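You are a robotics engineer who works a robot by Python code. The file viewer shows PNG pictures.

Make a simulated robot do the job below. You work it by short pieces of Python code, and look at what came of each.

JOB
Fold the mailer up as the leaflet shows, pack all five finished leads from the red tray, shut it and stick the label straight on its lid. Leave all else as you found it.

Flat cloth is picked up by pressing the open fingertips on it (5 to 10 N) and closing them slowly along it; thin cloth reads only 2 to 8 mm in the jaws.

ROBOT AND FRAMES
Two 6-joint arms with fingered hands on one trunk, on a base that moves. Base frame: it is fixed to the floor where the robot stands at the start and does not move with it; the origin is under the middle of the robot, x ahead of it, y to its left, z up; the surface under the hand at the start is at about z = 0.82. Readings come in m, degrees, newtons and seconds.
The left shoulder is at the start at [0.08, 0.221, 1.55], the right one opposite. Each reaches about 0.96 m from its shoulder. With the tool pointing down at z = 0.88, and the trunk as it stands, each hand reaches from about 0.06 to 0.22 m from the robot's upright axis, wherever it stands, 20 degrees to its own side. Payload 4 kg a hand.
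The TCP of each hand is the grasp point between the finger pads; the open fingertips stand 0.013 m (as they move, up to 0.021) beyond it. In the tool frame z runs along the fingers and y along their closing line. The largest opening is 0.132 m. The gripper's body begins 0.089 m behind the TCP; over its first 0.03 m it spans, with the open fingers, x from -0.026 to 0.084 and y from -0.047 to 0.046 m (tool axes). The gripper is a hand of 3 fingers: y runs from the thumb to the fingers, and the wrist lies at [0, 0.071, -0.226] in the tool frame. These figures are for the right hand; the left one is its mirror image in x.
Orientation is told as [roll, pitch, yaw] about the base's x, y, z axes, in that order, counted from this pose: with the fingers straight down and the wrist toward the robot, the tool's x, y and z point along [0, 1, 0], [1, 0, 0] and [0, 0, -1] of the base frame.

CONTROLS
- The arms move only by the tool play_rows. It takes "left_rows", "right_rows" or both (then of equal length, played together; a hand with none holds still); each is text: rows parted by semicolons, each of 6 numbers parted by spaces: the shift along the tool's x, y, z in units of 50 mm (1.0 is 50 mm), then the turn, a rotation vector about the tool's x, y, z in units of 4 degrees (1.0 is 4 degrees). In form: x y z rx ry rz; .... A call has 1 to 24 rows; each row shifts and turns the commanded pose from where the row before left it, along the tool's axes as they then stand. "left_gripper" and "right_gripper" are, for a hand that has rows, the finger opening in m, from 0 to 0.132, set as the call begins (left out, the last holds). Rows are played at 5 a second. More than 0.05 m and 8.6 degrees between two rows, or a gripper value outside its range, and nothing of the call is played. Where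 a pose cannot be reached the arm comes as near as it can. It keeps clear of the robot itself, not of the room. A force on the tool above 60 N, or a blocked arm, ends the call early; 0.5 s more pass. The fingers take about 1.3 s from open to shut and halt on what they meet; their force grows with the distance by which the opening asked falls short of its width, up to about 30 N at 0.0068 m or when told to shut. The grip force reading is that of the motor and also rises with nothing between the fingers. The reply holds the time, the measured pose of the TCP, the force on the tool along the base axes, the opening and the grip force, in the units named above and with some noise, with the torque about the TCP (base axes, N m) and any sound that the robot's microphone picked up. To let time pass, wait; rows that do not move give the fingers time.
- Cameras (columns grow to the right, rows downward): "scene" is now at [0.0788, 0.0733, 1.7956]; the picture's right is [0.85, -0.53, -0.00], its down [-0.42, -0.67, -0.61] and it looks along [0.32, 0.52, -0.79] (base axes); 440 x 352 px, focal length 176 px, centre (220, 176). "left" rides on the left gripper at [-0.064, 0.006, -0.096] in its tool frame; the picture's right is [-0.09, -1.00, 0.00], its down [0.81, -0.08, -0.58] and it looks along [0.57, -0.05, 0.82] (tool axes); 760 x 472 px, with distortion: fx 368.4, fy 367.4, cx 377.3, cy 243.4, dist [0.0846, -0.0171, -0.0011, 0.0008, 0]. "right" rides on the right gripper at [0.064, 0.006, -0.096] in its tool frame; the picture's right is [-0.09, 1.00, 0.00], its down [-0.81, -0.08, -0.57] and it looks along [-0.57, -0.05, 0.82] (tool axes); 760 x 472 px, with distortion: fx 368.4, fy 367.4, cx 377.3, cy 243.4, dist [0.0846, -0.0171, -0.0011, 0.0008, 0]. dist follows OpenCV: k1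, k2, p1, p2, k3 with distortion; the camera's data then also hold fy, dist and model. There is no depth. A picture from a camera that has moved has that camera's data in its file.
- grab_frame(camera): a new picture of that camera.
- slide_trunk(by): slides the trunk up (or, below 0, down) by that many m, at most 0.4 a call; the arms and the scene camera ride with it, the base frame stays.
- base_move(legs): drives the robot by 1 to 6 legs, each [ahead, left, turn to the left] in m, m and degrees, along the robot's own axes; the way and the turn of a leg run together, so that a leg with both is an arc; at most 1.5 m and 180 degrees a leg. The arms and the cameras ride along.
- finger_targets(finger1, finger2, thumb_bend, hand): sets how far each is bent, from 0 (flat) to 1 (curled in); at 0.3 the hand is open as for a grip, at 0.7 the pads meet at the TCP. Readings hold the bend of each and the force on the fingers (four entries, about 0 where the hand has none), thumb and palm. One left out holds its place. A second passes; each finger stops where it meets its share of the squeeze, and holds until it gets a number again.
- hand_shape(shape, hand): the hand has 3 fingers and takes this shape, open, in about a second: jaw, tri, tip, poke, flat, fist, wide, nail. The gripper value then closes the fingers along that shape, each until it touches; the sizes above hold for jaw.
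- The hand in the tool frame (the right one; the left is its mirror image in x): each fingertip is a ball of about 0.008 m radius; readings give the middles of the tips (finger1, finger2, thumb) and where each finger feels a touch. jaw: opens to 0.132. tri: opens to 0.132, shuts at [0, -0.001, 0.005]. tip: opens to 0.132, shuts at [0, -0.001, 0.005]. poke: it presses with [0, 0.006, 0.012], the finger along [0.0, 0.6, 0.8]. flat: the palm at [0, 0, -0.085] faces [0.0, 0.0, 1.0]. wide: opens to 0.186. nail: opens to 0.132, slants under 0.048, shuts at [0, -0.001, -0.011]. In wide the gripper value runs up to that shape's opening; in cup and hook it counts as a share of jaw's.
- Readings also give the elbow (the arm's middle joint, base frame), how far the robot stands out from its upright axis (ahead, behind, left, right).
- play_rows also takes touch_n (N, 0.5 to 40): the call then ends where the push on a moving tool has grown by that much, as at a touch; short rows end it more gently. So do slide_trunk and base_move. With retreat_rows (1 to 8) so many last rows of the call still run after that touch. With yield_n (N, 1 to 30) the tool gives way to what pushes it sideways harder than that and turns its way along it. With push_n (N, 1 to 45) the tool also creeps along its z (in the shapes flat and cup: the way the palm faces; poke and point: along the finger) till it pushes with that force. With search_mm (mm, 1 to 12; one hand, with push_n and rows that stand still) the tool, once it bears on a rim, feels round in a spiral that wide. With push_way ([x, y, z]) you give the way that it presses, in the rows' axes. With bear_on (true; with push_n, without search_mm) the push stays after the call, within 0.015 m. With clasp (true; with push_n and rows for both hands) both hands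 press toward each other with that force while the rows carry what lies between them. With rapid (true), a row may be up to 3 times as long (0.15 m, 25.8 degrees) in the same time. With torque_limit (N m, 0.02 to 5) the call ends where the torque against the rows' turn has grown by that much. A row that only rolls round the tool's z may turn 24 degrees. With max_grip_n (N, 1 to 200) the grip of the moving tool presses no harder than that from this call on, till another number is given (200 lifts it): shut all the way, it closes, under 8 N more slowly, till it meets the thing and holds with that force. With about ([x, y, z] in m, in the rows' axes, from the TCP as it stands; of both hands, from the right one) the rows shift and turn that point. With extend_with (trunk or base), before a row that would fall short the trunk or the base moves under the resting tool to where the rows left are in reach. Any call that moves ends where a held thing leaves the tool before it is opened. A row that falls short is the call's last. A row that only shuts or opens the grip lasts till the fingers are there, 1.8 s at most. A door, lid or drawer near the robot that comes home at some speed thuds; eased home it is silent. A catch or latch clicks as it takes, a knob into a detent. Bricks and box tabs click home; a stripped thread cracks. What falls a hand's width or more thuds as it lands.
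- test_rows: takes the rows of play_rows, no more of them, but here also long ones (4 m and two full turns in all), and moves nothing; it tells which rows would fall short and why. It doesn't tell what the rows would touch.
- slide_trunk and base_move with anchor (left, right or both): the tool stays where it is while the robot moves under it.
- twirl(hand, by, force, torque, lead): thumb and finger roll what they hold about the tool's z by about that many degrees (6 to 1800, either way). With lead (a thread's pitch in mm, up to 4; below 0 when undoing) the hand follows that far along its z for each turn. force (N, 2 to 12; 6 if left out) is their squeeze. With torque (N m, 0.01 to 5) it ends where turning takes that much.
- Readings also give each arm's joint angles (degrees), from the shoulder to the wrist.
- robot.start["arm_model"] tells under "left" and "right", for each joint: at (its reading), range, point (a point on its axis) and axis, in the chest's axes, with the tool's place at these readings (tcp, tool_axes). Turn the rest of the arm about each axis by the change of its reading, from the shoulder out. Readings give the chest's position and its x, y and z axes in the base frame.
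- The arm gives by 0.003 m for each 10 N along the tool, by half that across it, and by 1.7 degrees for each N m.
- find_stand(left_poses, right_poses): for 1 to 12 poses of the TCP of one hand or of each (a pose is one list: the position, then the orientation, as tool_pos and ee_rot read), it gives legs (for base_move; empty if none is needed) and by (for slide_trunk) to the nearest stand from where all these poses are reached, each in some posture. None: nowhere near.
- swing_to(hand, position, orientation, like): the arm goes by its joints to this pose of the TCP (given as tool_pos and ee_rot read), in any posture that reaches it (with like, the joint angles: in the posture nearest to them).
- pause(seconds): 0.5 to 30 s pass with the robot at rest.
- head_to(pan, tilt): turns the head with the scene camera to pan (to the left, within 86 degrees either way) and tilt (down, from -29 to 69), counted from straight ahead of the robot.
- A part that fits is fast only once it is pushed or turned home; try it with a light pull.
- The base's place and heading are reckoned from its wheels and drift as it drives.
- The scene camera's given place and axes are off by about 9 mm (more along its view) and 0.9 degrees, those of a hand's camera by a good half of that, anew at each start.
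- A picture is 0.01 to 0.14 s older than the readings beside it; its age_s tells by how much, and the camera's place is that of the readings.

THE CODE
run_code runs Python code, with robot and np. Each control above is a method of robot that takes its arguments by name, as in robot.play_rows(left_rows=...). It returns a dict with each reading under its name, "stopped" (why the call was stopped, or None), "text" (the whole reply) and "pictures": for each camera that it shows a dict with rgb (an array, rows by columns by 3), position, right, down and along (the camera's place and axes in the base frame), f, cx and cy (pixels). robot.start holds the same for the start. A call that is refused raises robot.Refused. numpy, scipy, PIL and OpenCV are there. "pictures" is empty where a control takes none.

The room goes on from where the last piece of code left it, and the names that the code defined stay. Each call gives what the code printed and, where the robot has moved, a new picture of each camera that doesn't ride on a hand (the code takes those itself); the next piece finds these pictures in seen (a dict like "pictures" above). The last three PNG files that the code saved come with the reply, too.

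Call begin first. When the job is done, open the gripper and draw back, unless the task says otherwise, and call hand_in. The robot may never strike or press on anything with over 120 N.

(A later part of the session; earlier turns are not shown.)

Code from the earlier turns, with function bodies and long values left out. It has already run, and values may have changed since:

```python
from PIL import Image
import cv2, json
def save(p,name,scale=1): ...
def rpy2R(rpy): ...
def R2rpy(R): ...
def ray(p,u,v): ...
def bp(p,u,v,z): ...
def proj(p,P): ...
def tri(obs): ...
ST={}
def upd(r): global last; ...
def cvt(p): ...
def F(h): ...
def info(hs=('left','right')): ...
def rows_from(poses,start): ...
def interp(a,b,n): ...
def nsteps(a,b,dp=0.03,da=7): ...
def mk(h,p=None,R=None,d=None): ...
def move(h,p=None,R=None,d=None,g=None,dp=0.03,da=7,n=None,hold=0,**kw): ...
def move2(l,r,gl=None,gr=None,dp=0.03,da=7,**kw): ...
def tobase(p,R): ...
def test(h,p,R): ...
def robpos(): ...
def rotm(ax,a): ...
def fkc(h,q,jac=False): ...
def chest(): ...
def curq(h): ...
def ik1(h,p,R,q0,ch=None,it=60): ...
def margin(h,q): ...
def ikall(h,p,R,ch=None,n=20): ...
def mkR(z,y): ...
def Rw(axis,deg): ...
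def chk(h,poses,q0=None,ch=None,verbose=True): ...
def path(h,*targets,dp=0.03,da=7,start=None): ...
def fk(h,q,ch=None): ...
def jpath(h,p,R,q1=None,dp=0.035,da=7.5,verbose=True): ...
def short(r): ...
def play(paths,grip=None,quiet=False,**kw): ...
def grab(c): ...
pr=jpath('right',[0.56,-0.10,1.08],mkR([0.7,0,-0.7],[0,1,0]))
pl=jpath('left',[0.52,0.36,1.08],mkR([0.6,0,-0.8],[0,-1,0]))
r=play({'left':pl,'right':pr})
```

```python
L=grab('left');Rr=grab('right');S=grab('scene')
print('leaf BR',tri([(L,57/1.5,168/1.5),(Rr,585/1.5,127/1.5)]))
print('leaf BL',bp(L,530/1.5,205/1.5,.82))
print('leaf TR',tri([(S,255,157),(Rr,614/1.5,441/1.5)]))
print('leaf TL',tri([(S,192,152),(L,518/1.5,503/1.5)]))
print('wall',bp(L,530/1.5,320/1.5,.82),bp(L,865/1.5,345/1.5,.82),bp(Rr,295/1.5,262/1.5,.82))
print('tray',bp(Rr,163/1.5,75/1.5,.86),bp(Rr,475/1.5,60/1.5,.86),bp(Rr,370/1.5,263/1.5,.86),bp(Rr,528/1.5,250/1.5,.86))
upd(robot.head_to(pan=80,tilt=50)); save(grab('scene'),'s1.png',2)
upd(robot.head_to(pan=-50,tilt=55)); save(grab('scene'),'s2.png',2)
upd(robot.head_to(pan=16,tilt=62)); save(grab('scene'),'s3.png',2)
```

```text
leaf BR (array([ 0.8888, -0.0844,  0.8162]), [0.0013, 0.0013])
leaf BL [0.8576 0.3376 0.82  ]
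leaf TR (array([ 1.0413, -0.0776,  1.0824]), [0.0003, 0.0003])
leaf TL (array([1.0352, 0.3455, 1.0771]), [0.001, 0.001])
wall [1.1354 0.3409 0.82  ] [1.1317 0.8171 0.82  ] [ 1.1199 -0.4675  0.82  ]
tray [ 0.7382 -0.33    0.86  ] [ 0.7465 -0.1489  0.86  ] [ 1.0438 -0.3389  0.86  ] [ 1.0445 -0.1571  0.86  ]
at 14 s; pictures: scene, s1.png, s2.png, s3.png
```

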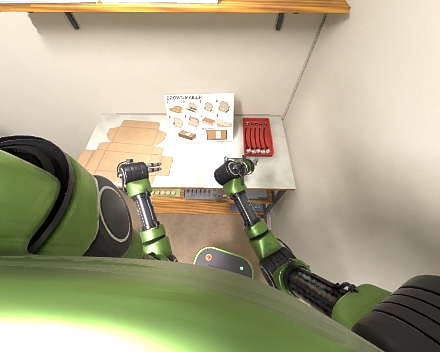

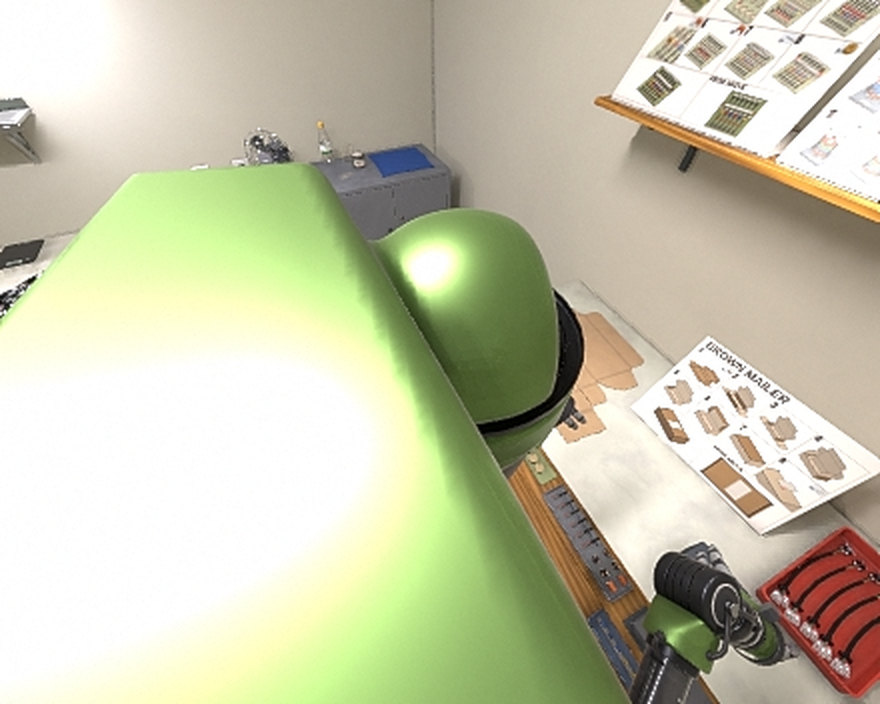

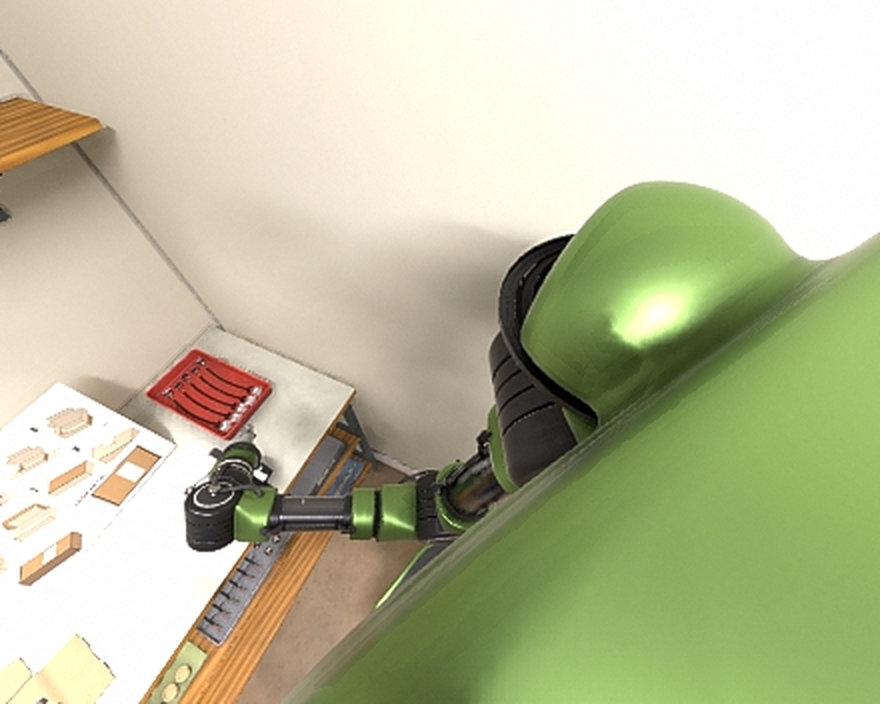

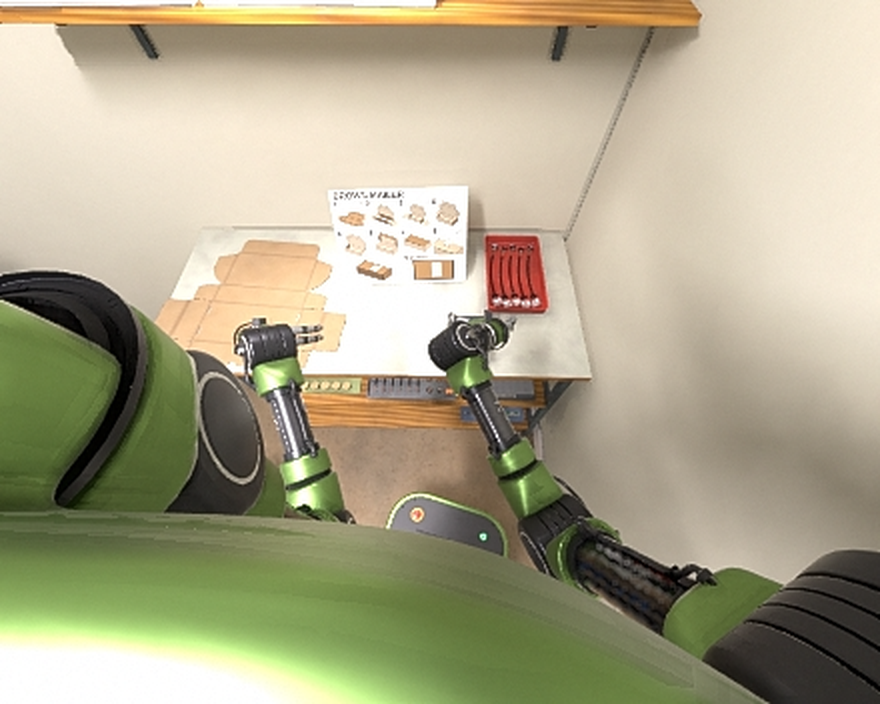

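```python
CAMT={'left':np.array([-0.064,0.006,-0.096]),'right':np.array([0.064,0.006,-0.096])}
def rect(p,O,U,V,w,h,res):
    # image of plane patch O + u*U + v*V, u in 0..w, v in 0..h
    nu,nv=int(w/res),int(h/res)
    uu,vv=np.meshgrid(np.arange(nu)*res,np.arange(nv)*res)
    P=np.array(O)+uu[...,None]*np.array(U)+vv[...,None]*np.array(V)
    Pf=P.reshape(-1,3)-p['position']
    x=Pf@p['right'];y=Pf@p['down'];z=Pf@p['along']
    ok=z>0.01;z=np.where(ok,z,1);x=x/z;y=y/z
    if 'dist' in p:
        k1,k2,p1,p2,k3=p['dist'];r2=x*x+y*y;ok&=r2<2.0
        f=1+k1*r2+k2*r2**2+k3*r2**3
        x,y=x*f+2*p1*x*y+p2*(r2+2*x*x),y*f+p1*(r2+2*y*y)+2*p2*x*y
    mu=np.where(ok,p['cx']+p['f']*x,-10).reshape(nv,nu).astype(np.float32);mv=np.where(ok,p['cy']+p.get('fy',p['f'])*y,-10).reshape(nv,nu).astype(np.float32)
    return cv2.remap(p['rgb'].astype(np.uint8),mu,mv,cv2.INTER_CUBIC)
def sv(a,name): Image.fromarray(a).save(name)
def show(p,name,scale=1.5,flip=None):
    a=p['rgb'].astype(np.uint8)
    if flip is None: flip=(p['down'][2]>0) if abs(p['along'][2])<0.95 else p['down'][0]>0
    if flip: a=a[::-1,::-1]
    im=Image.fromarray(np.ascontiguousarray(a));im=im.resize((int(im.width*scale),int(im.height*scale)),Image.LANCZOS);im.save(name)
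    return flip
move('right',p=[0.5,-0.15,1.1])
Rl=mkR([np.cos(np.radians(67)),0,-np.sin(np.radians(67))],[0,-1,0])
play({'left':jpath('left',[0.83,0.23,1.04],Rl)})
L1=grab('left');show(L1,'l1.png',2)
play({'left':jpath('left',[0.83,0.03,1.04],Rl)})
L2=grab('left');show(L2,'l2.png',2)
```

```text
right p [ 0.4979 -0.1552  1.1008] rpy [-45.   -0.2  90. ] F [ 0.2 -0.2  0. ] gap 0.1317 gf 0.1 ff [0.0, 0.0, 0.0, 0.1, 0.1, 0.0] q [-40.9, -2.6, 0.0, 113.8, -54.1, -89.4, -58.3]
left q1 [ 13.  39.  51. -43. -75. -73.] n 11 min [0.5468 0.23   1.0117] max [0.83   0.3606 1.0627]
left p [0.8315 0.2305 1.038 ] rpy [ 23.3   0.2 -89.8] F [-0.4 -0.3  0.4] gap 0.132 gf 0.1 ff [0.1, 0.0, 0.0, 0.0, 0.0, 0.1] q [12.9, 37.8, 0.0, 53.7, -43.0, -75.6, -73.0]
left q1 [ -5.  51.  28. -46. -80. -52.] n 6 min [0.83   0.03   1.0359] max [0.8414 0.1961 1.04  ]
left p [0.8264 0.0282 1.0392] rpy [ 22.8  -0.1 -90.2] F [0.5 0.4 0.6] gap 0.132 gf 0.1 ff [0.0, 0.0, 0.0, 0.1, 0.0, 0.0] q [-5.2, 49.1, 0.0, 33.2, -45.4, -81.8, -54.0]
at 20 s; pictures: scene, l1.png, l2.png
```

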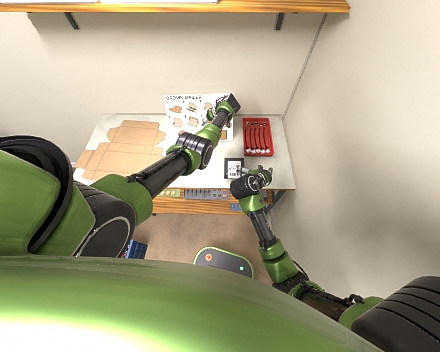

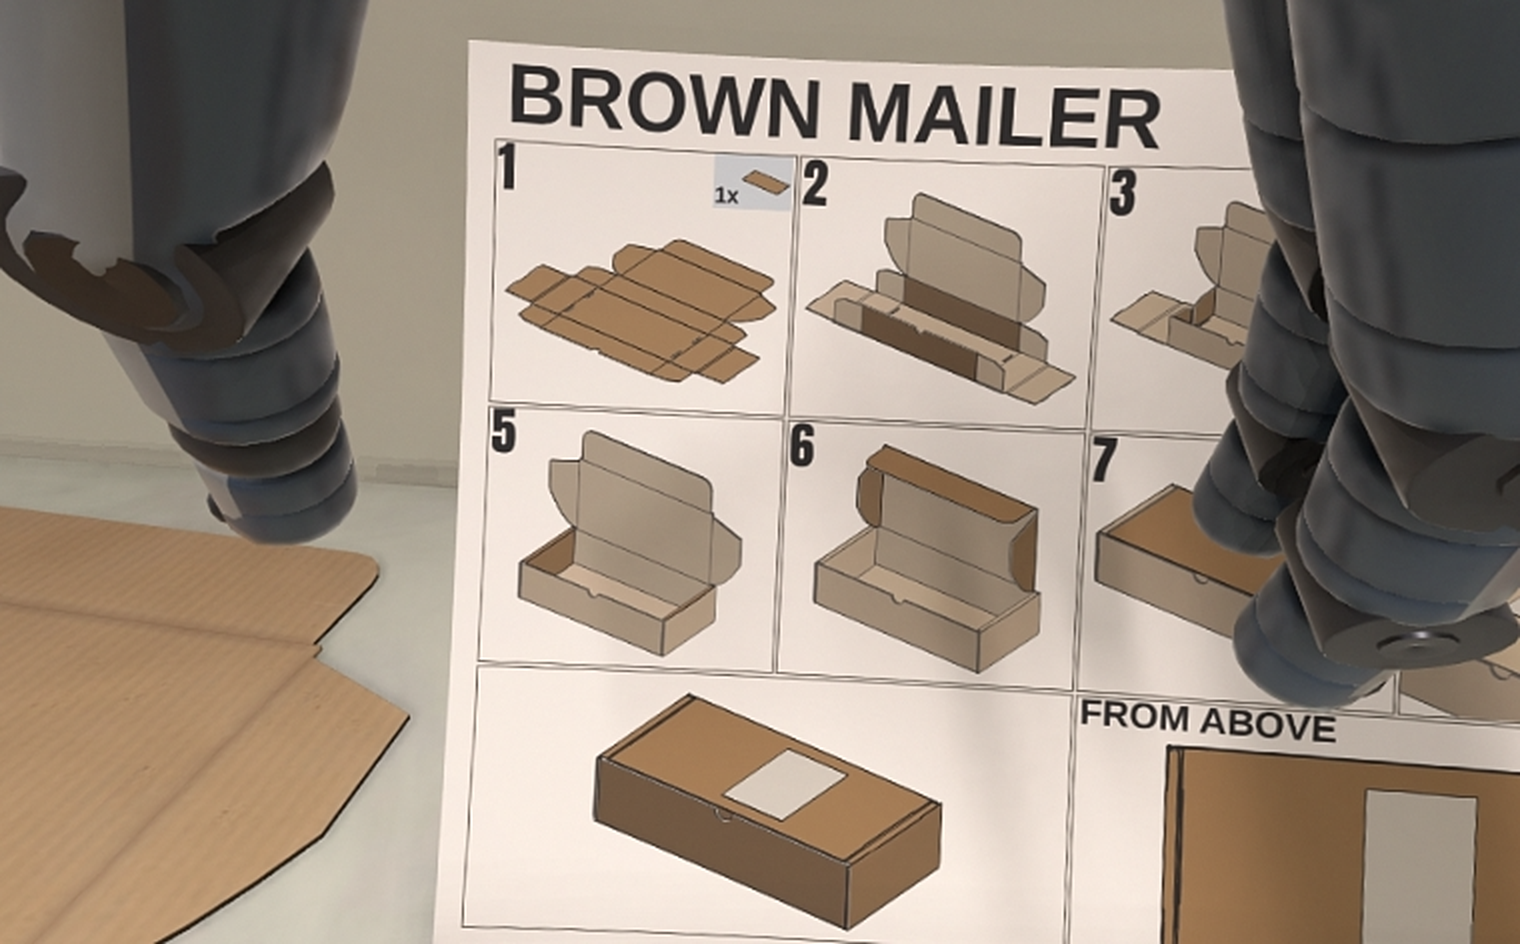

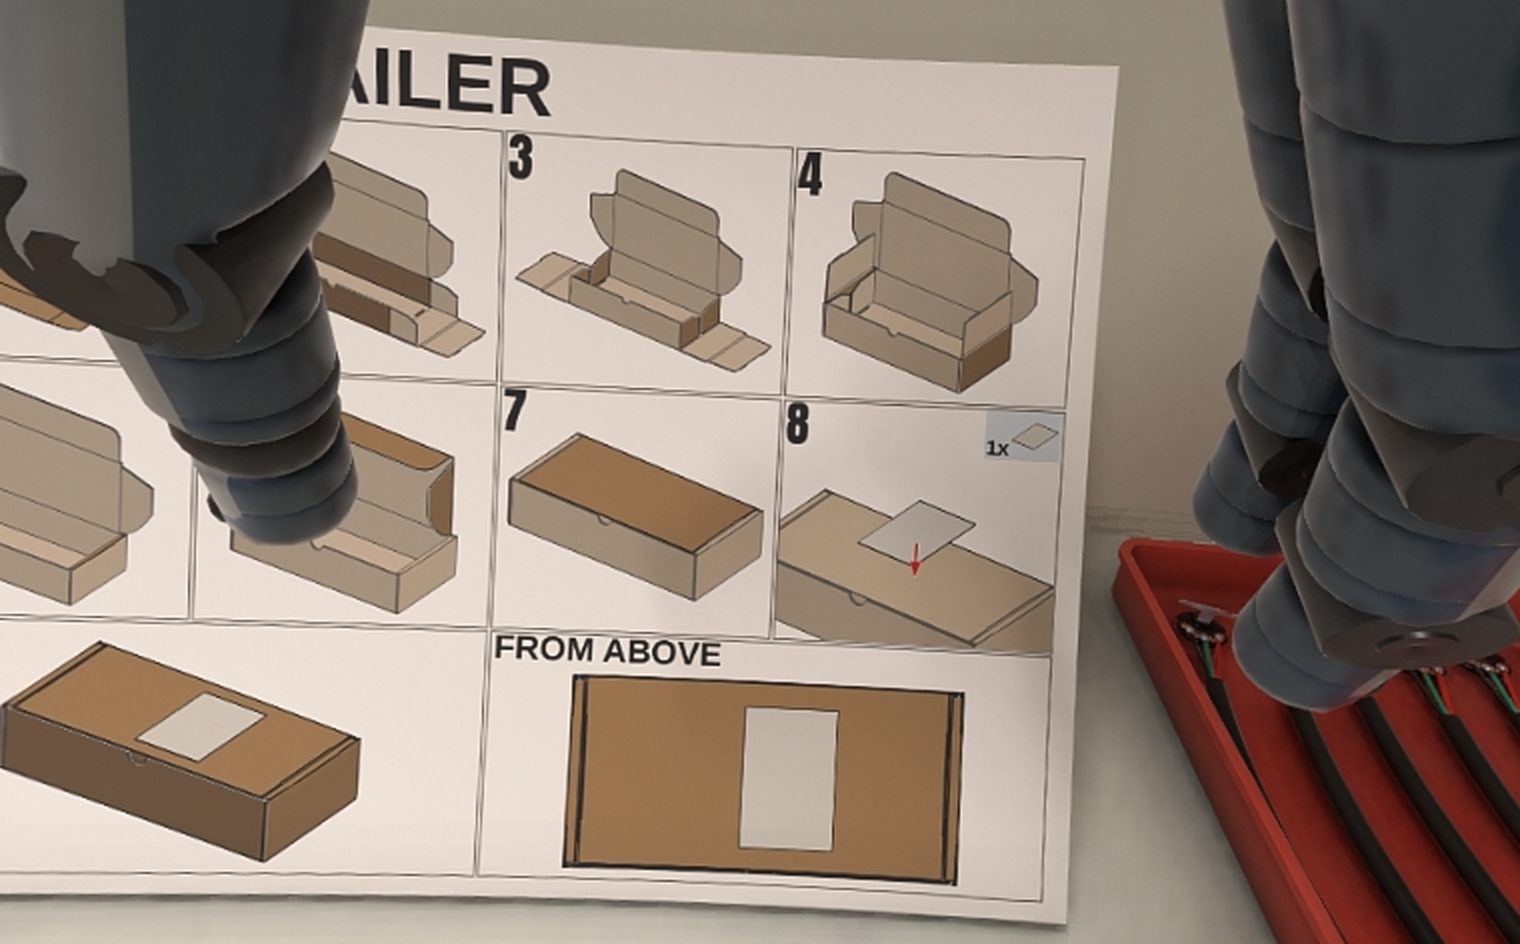

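```python
def crop(p,box,name,scale=4,flip=True):
    a=p['rgb'].astype(np.uint8)
    if flip:a=a[::-1,::-1]
    im=Image.fromarray(np.ascontiguousarray(a)).crop(box);im.resize((int(im.width*scale),int(im.height*scale)),Image.BICUBIC).save(name)
crop(L1,(240,60,560,345),'c1.png',4.5);crop(L2,(240,60,550,450),'c2.png',3.5)
play({'left':jpath('left',[0.72,0.0,1.06],mkR([-0.3,-0.1,-1],[0,-1,0]))})
L3=grab('left');show(L3,'l3.png',2)
```

```text
Traceback (most recent call last):
  File "code11", line 7, in <module>
    play({'left':jpath('left',[0.72,0.0,1.06],mkR([-0.3,-0.1,-1],[0,-1,0]))})
                 ~~~~~^^^^^^^^^^^^^^^^^^^^^^^^^^^^^^^^^^^^^^^^^^^^^^^^^^^^^
  File "code7", line 8, in jpath
    if not s: raise Exception('no IK')
              ^^^^^^^^^^^^^^^^^^^^^^^^
Exception: no IK
at 20 s; pictures: c1.png, c2.png
```

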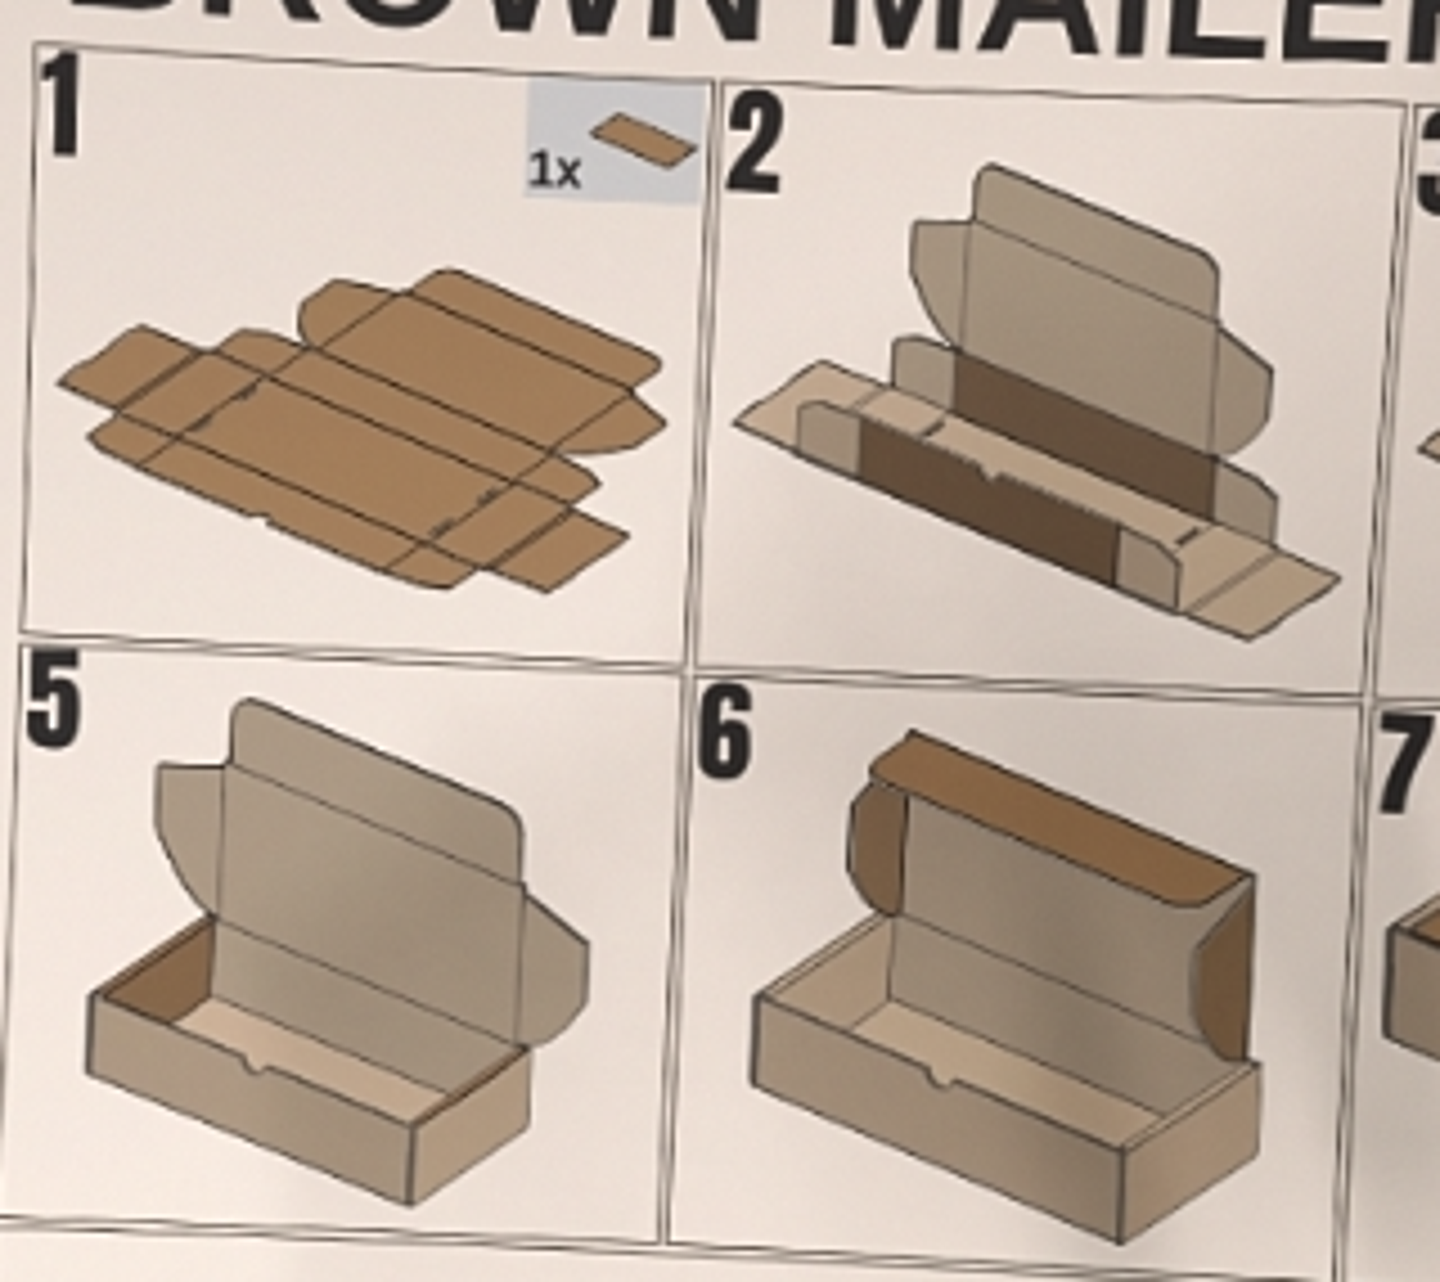

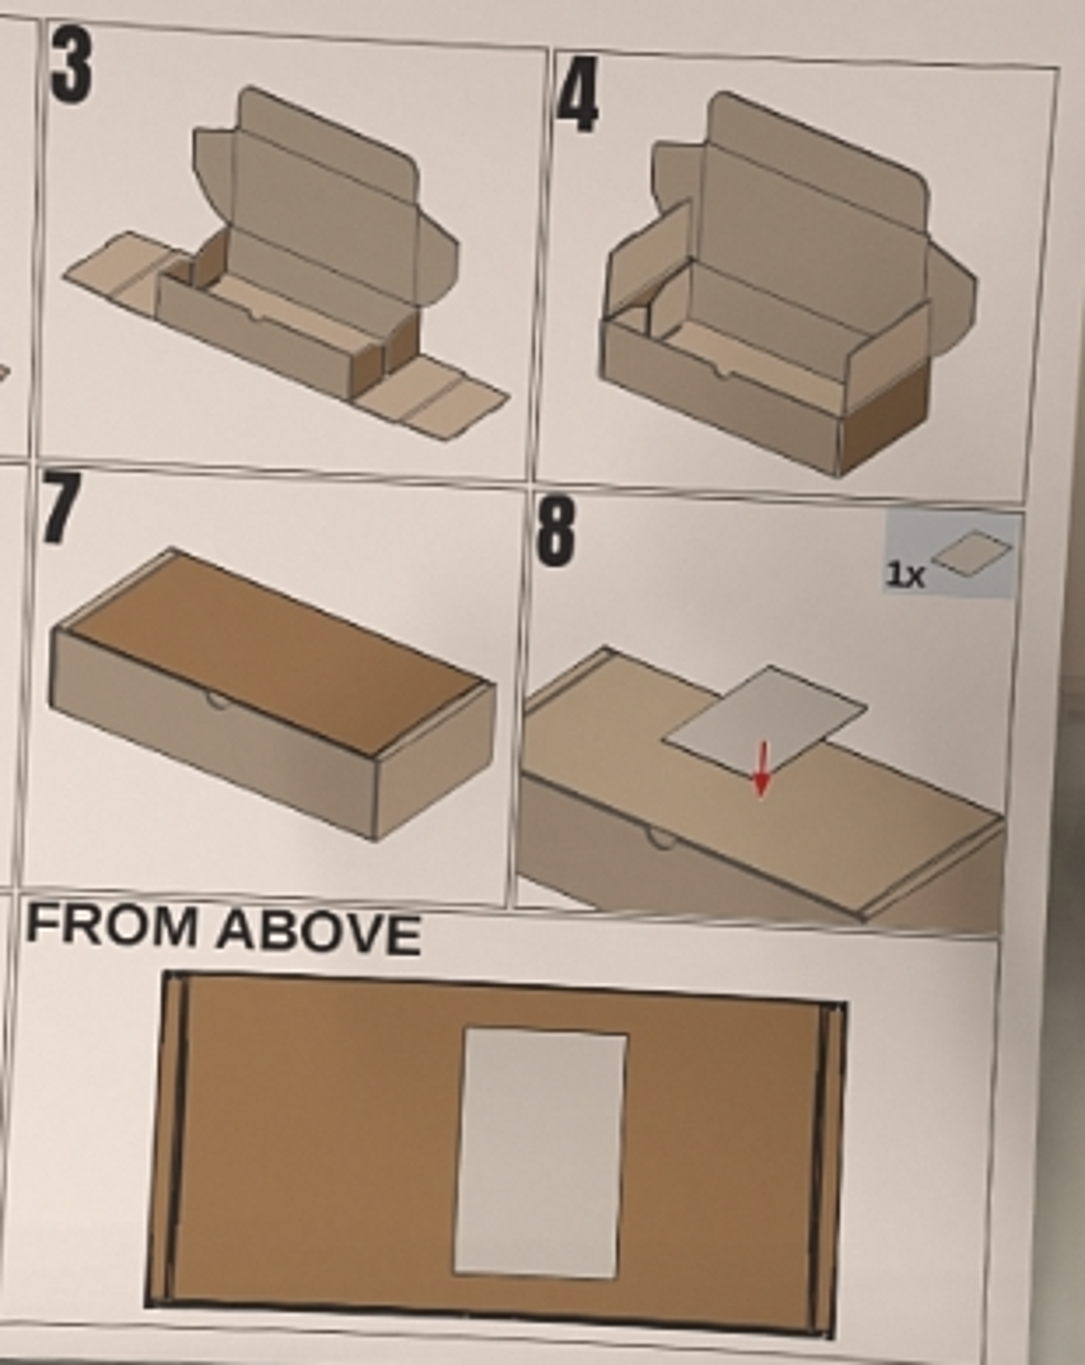

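```python
move('right',p=[0.38,-0.25,1.12])
play({'left':jpath('left',[0.64,-0.02,1.02],mkR([0.0,-0.3,-1],[0,-1,0]))})
L3=grab('left');show(L3,'l3.png',2)
play({'left':jpath('left',[0.52,-0.02,0.98],mkR([0.15,-0.2,-1],[0,-1,0]))})
L4=grab('left');show(L4,'l4.png',2)
```

```text
right p [ 0.3801 -0.2521  1.1195] rpy [-45.   -0.2  90. ] F [-0.1  0.  -0.6] gap 0.1317 gf 0.0 ff [0.0, 0.0, 0.0, 0.0, 0.0, 0.1] q [-30.4, -25.4, 0.0, 136.2, -49.9, -81.3, -64.0]
left q1 [  -7.   27.   73.  -23. -108.  -73.] n 6 min [ 0.64   -0.02    1.0156] max [0.7954 0.0202 1.0282]
left p [ 0.6415 -0.0192  1.0233] rpy [  0.1 -16.6 -90.2] F [0.9 0.2 0. ] gap 0.132 gf 0.1 ff [0.0, 0.0, 0.1, 0.1, 0.0, 0.1] q [-7.1, 26.8, 0.0, 74.2, -22.9, -109.0, -73.1]
left q1 [ -18.    6.   95.  -30. -109.  -62.] n 4 min [ 0.52   -0.0258  0.98  ] max [ 0.6109 -0.02    1.0074]
left p [ 0.5176 -0.021   0.9806] rpy [  8.5 -11.1 -91.7] F [-0.5  0.5 -0.5] gap 0.132 gf 0.1 ff [0.0, 0.1, 0.0, 0.0, 0.0, 0.1] q [-18.5, 5.9, 0.0, 96.0, -29.9, -109.9, -61.9]
at 26 s; pictures: scene, l3.png, l4.png
```

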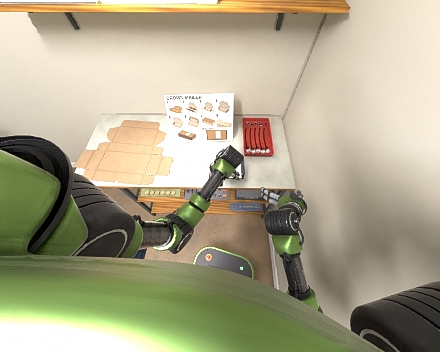

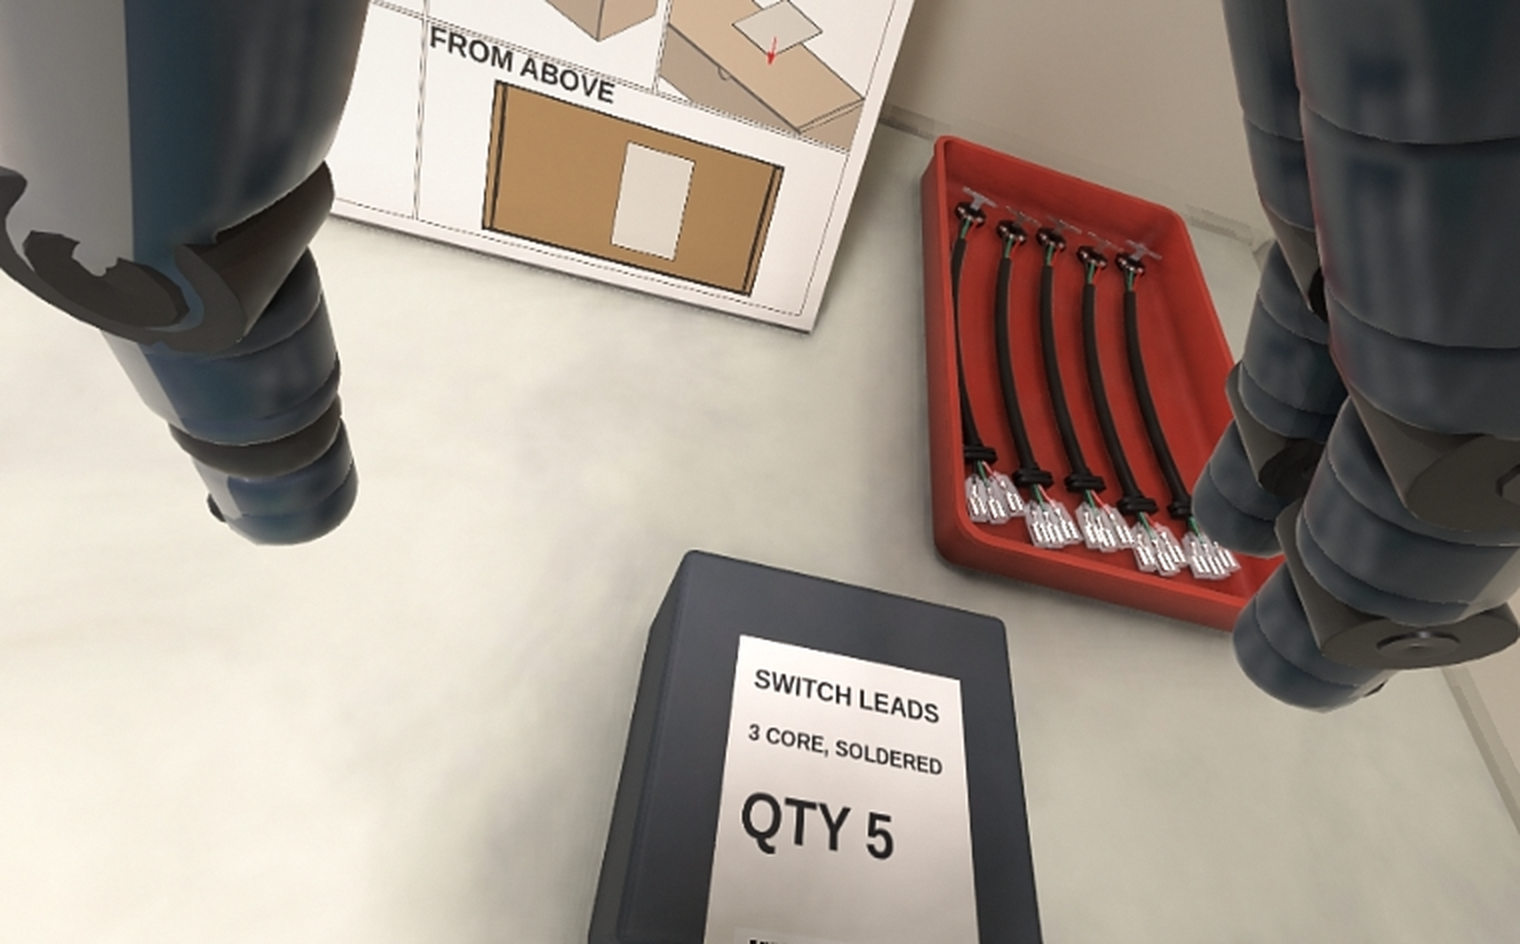

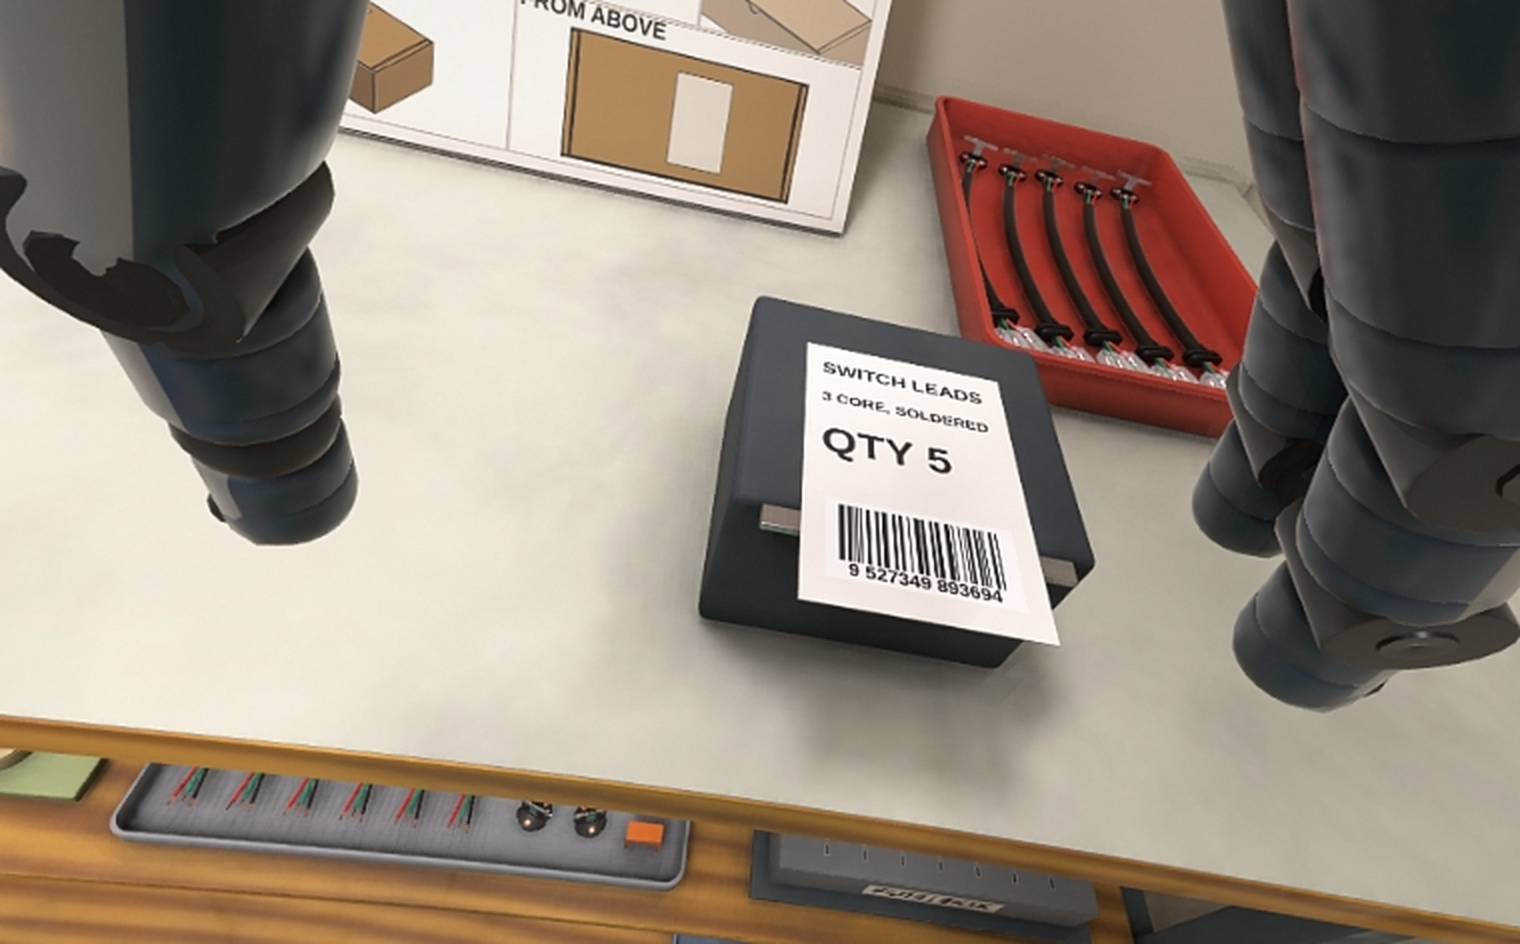

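```python
def fl(u,v,s=2): return (759-(u/s-0.25)+0.25-0.25, 471-(v/s-0.25)) if False else (759.5-u/s,471.5-v/s)
for n,a,b in [('lab TL',(741,635),(807,343)),('lab TR',(959,681),(997,381)),('disp BL',(690,551),(760,297))]:
    print(n,tri([(L3,*fl(*a)),(L4,*fl(*b))]))
play({'left':jpath('left',[0.42,0.3,1.08],mkR([0.2,0,-1],[0,-1,0]))})
r=upd(robot.base_move(legs=[[0,0,16.0],[0.05,0.22,0]]));short(r);print(robpos(),r['stands out']);info()
upd(robot.head_to(pan=15,tilt=62))
```

```text
lab TL (array([ 0.6671, -0.0465,  0.8949]), [0.0011, 0.0011])
lab TR (array([ 0.666 , -0.1222,  0.8963]), [0.0009, 0.0009])
disp BL (array([ 0.6937, -0.0265,  0.8923]), [0.0008, 0.0008])
left q1 [  25.  -18.  134.  -38.  -96. -107.] n 11 min [0.42   0.0123 0.9868] max [0.5241 0.3    1.08  ]
left p [0.421  0.2972 1.0792] rpy [ 11.5  -0.2 -90. ] F [-0.  -0.8 -0.2] gap 0.132 gf 0.1 ff [0.0, 0.1, 0.0, 0.0, 0.1, 0.0] q [24.8, -18.2, 0.0, 134.9, -37.8, -96.6, -106.1]
(array([0.049 , 0.2196]), 0.40000000000000036) [0.471, 0.29, 0.489, 0.357]
left p [0.369  0.6229 1.0788] rpy [ 11.4  -0.3 -73.7] F [ 0.  -0.7  0.3] gap 0.132 gf 0.1 ff [0.0, 0.1, 0.1, 0.0, 0.1, 0.0] q [24.8, -18.2, 0.0, 134.9, -37.8, -96.6, -106.1]
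right p [0.4817 0.0846 1.1206] rpy [-45.4  -0.1 106.3] F [ 0.2 -0.1  0.6] gap 0.1317 gf 0.0 ff [0.0, 0.0, 0.0, 0.0, 0.1, 0.0] q [-30.6, -25.2, 0.0, 135.8, -50.1, -81.3, -63.8]
at 33 s; pictures: scene
```

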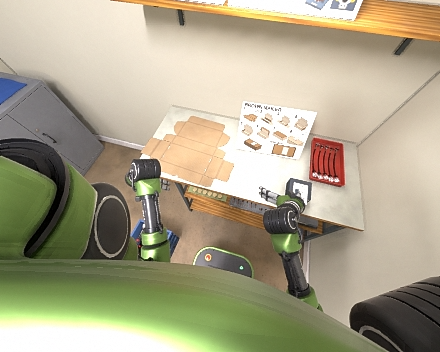

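```python
s35,c35=np.sin(np.radians(35)),np.cos(np.radians(35))
RDL=mkR([s35,0,-c35],[0,1,0]);RDR=mkR([s35,0,-c35],[0,-1,0])
print(ikall('left',[0.45,0.55,1.15],RDL))
play({'left':jpath('left',[0.45,0.55,1.15],RDL)})
L5=grab('left');show(L5,'l5.png',2,flip=False)
play({'left':jpath('left',[0.72,0.62,1.15],RDL)})
L6=grab('left');show(L6,'l6.png',2,flip=False)
```

```text
[]
Traceback (most recent call last):
  File "code14", line 5, in <module>
    play({'left':jpath('left',[0.45,0.55,1.15],RDL)})
                 ~~~~~^^^^^^^^^^^^^^^^^^^^^^^^^^^^^
  File "code7", line 8, in jpath
    if not s: raise Exception('no IK')
              ^^^^^^^^^^^^^^^^^^^^^^^^
Exception: no IK
at 33 s; pictures: none, as the robot has not moved
```

```python
for yaw in [0,-45,-90,45,90]:
    Rr_=Rw([0,0,1],yaw)@RDL
    for p in [[0.45,0.55,1.1],[0.6,0.6,1.1],[0.75,0.62,1.1],[0.85,0.62,1.15]]:
        print(yaw,p,[s.round(0).tolist() for s in ikall('left',p,Rr_,n=12)])
```

```text
0 [0.45, 0.55, 1.1] [[42.0, -14.0, 129.0, 56.0, -111.0, 57.0], [42.0, -14.0, 129.0, -124.0, 111.0, -123.0]]
0 [0.6, 0.6, 1.1] [[33.0, 8.0, 105.0, 53.0, -104.0, 61.0], [33.0, 8.0, 105.0, -127.0, 104.0, -119.0]]
0 [0.75, 0.62, 1.1] [[27.0, 30.0, 74.0, 51.0, -93.0, 57.0], [27.0, 29.0, 74.0, -129.0, 93.0, -123.0]]
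0 [0.85, 0.62, 1.15] [[23.0, 49.0, 48.0, 50.0, -86.0, 55.0], [23.0, 49.0, 48.0, -130.0, 86.0, -125.0]]
-45 [0.45, 0.55, 1.1] []
-45 [0.6, 0.6, 1.1] []
-45 [0.75, 0.62, 1.1] [[29.0, 62.0, 12.0, 39.0, -108.0, 4.0]]
-45 [0.85, 0.62, 1.15] []
-90 [0.45, 0.55, 1.1] []
-90 [0.6, 0.6, 1.1] []
-90 [0.75, 0.62, 1.1] []
-90 [0.85, 0.62, 1.15] []
45 [0.45, 0.55, 1.1] [[21.0, -27.0, 137.0, 26.0, -67.0, 100.0], [21.0, -27.0, 137.0, -154.0, 67.0, -80.0]]
45 [0.6, 0.6, 1.1] [[19.0, -1.0, 116.0, 25.0, -70.0, 103.0], [19.0, -1.0, 116.0, -155.0, 70.0, -77.0]]
45 [0.75, 0.62, 1.1] [[16.0, 21.0, 87.0, 23.0, -62.0, 104.0], [16.0, 21.0, 87.0, -157.0, 62.0, -76.0]]
45 [0.85, 0.62, 1.15] [[13.0, 39.0, 67.0, 22.0, -59.0, 105.0], [13.0, 39.0, 67.0, -158.0, 59.0, -75.0]]
90 [0.45, 0.55, 1.1] [[-4.0, -16.0, 130.0, -30.0, -72.0, 169.0], [-4.0, -17.0, 130.0, 150.0, 72.0, -11.0]]
90 [0.6, 0.6, 1.1] [[4.0, 6.0, 107.0, -24.0, -68.0, 162.0], [4.0, 6.0, 107.0, 156.0, 68.0, -18.0]]
90 [0.75, 0.62, 1.1] [[5.0, 30.0, 74.0, -26.0, -59.0, 166.0], [5.0, 30.0, 74.0, 154.0, 59.0, -14.0]]
90 [0.85, 0.62, 1.15] [[4.0, 51.0, 43.0, -29.0, -51.0, 172.0], [4.0, 51.0, 43.0, 151.0, 51.0, -8.0]]
at 33 s; pictures: none, as the robot has not moved
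```

```python
def top(p,x0,x1,y0,y1,z,res=0.0005,grid=0.05):
    # top view: picture up = +X, picture left = +Y
    a=np.ascontiguousarray(rect(p,[x1,y1,z],[0,-1,0],[-1,0,0],y1-y0,x1-x0,res))
    if grid:
        for x in np.arange(np.ceil(x0/grid-1e-6)*grid,x1,grid):
            v=int(round((x1-x)/res));cv2.line(a,(0,v),(12,v),(255,0,0),1);cv2.putText(a,'%.2f'%x,(14,v+4),0,0.45,(255,0,0),1)
            for y in np.arange(np.ceil(y0/grid-1e-6)*grid,y1,grid):
                cv2.drawMarker(a,(int(round((y1-y)/res)),v),(0,0,255),0,7,1)
        for y in np.arange(np.ceil(y0/grid-1e-6)*grid,y1,grid):
            u=int(round((y1-y)/res));cv2.line(a,(u,0),(u,12),(255,0,0),1);cv2.putText(a,'%.2f'%y,(u-16,26),0,0.45,(255,0,0),1)
    return a
play({'left':jpath('left',[0.45,0.55,1.1],Rw([0,0,1],20)@RDL)})
L5=grab('left');show(L5,'l5.png',1.5,flip=False)
play({'left':jpath('left',[0.72,0.62,1.12],RDL)})
L6=grab('left');show(L6,'l6.png',1.5,flip=False)
sv(top(L6,0.5,1.15,0.25,1.0,0.823,0.0006),'t6.png')
```

```text
left q1 [ 36. -22. 134.  48. -91.  71.] n 29 min [0.3821 0.55   1.078 ] max [0.4852 0.6165 1.1251]
left p [0.4502 0.5508 1.1001] rpy [-35.2   0.  110. ] F [-0.5 -0.2  0.5] gap 0.132 gf 0.2 ff [0.0, 0.0, 0.0, 0.0, 0.0, 0.0] q [36.3, -22.6, 0.0, 135.1, 47.9, -91.1, 70.6]
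left q1 [ 28.  26.  83.  51. -97.  61.] n 9 min [0.4799 0.5629 1.0763] max [0.72 0.62 1.12]
left p [0.719  0.6168 1.1176] rpy [-34.7   0.   89.9] F [ 0.9  0.5 -0.1] gap 0.132 gf 0.1 ff [0.0, 0.0, 0.0, 0.0, 0.1, 0.1] q [27.8, 24.5, 0.0, 85.3, 51.3, -97.9, 61.9]
at 42 s; pictures: scene, l5.png, l6.png, t6.png
```

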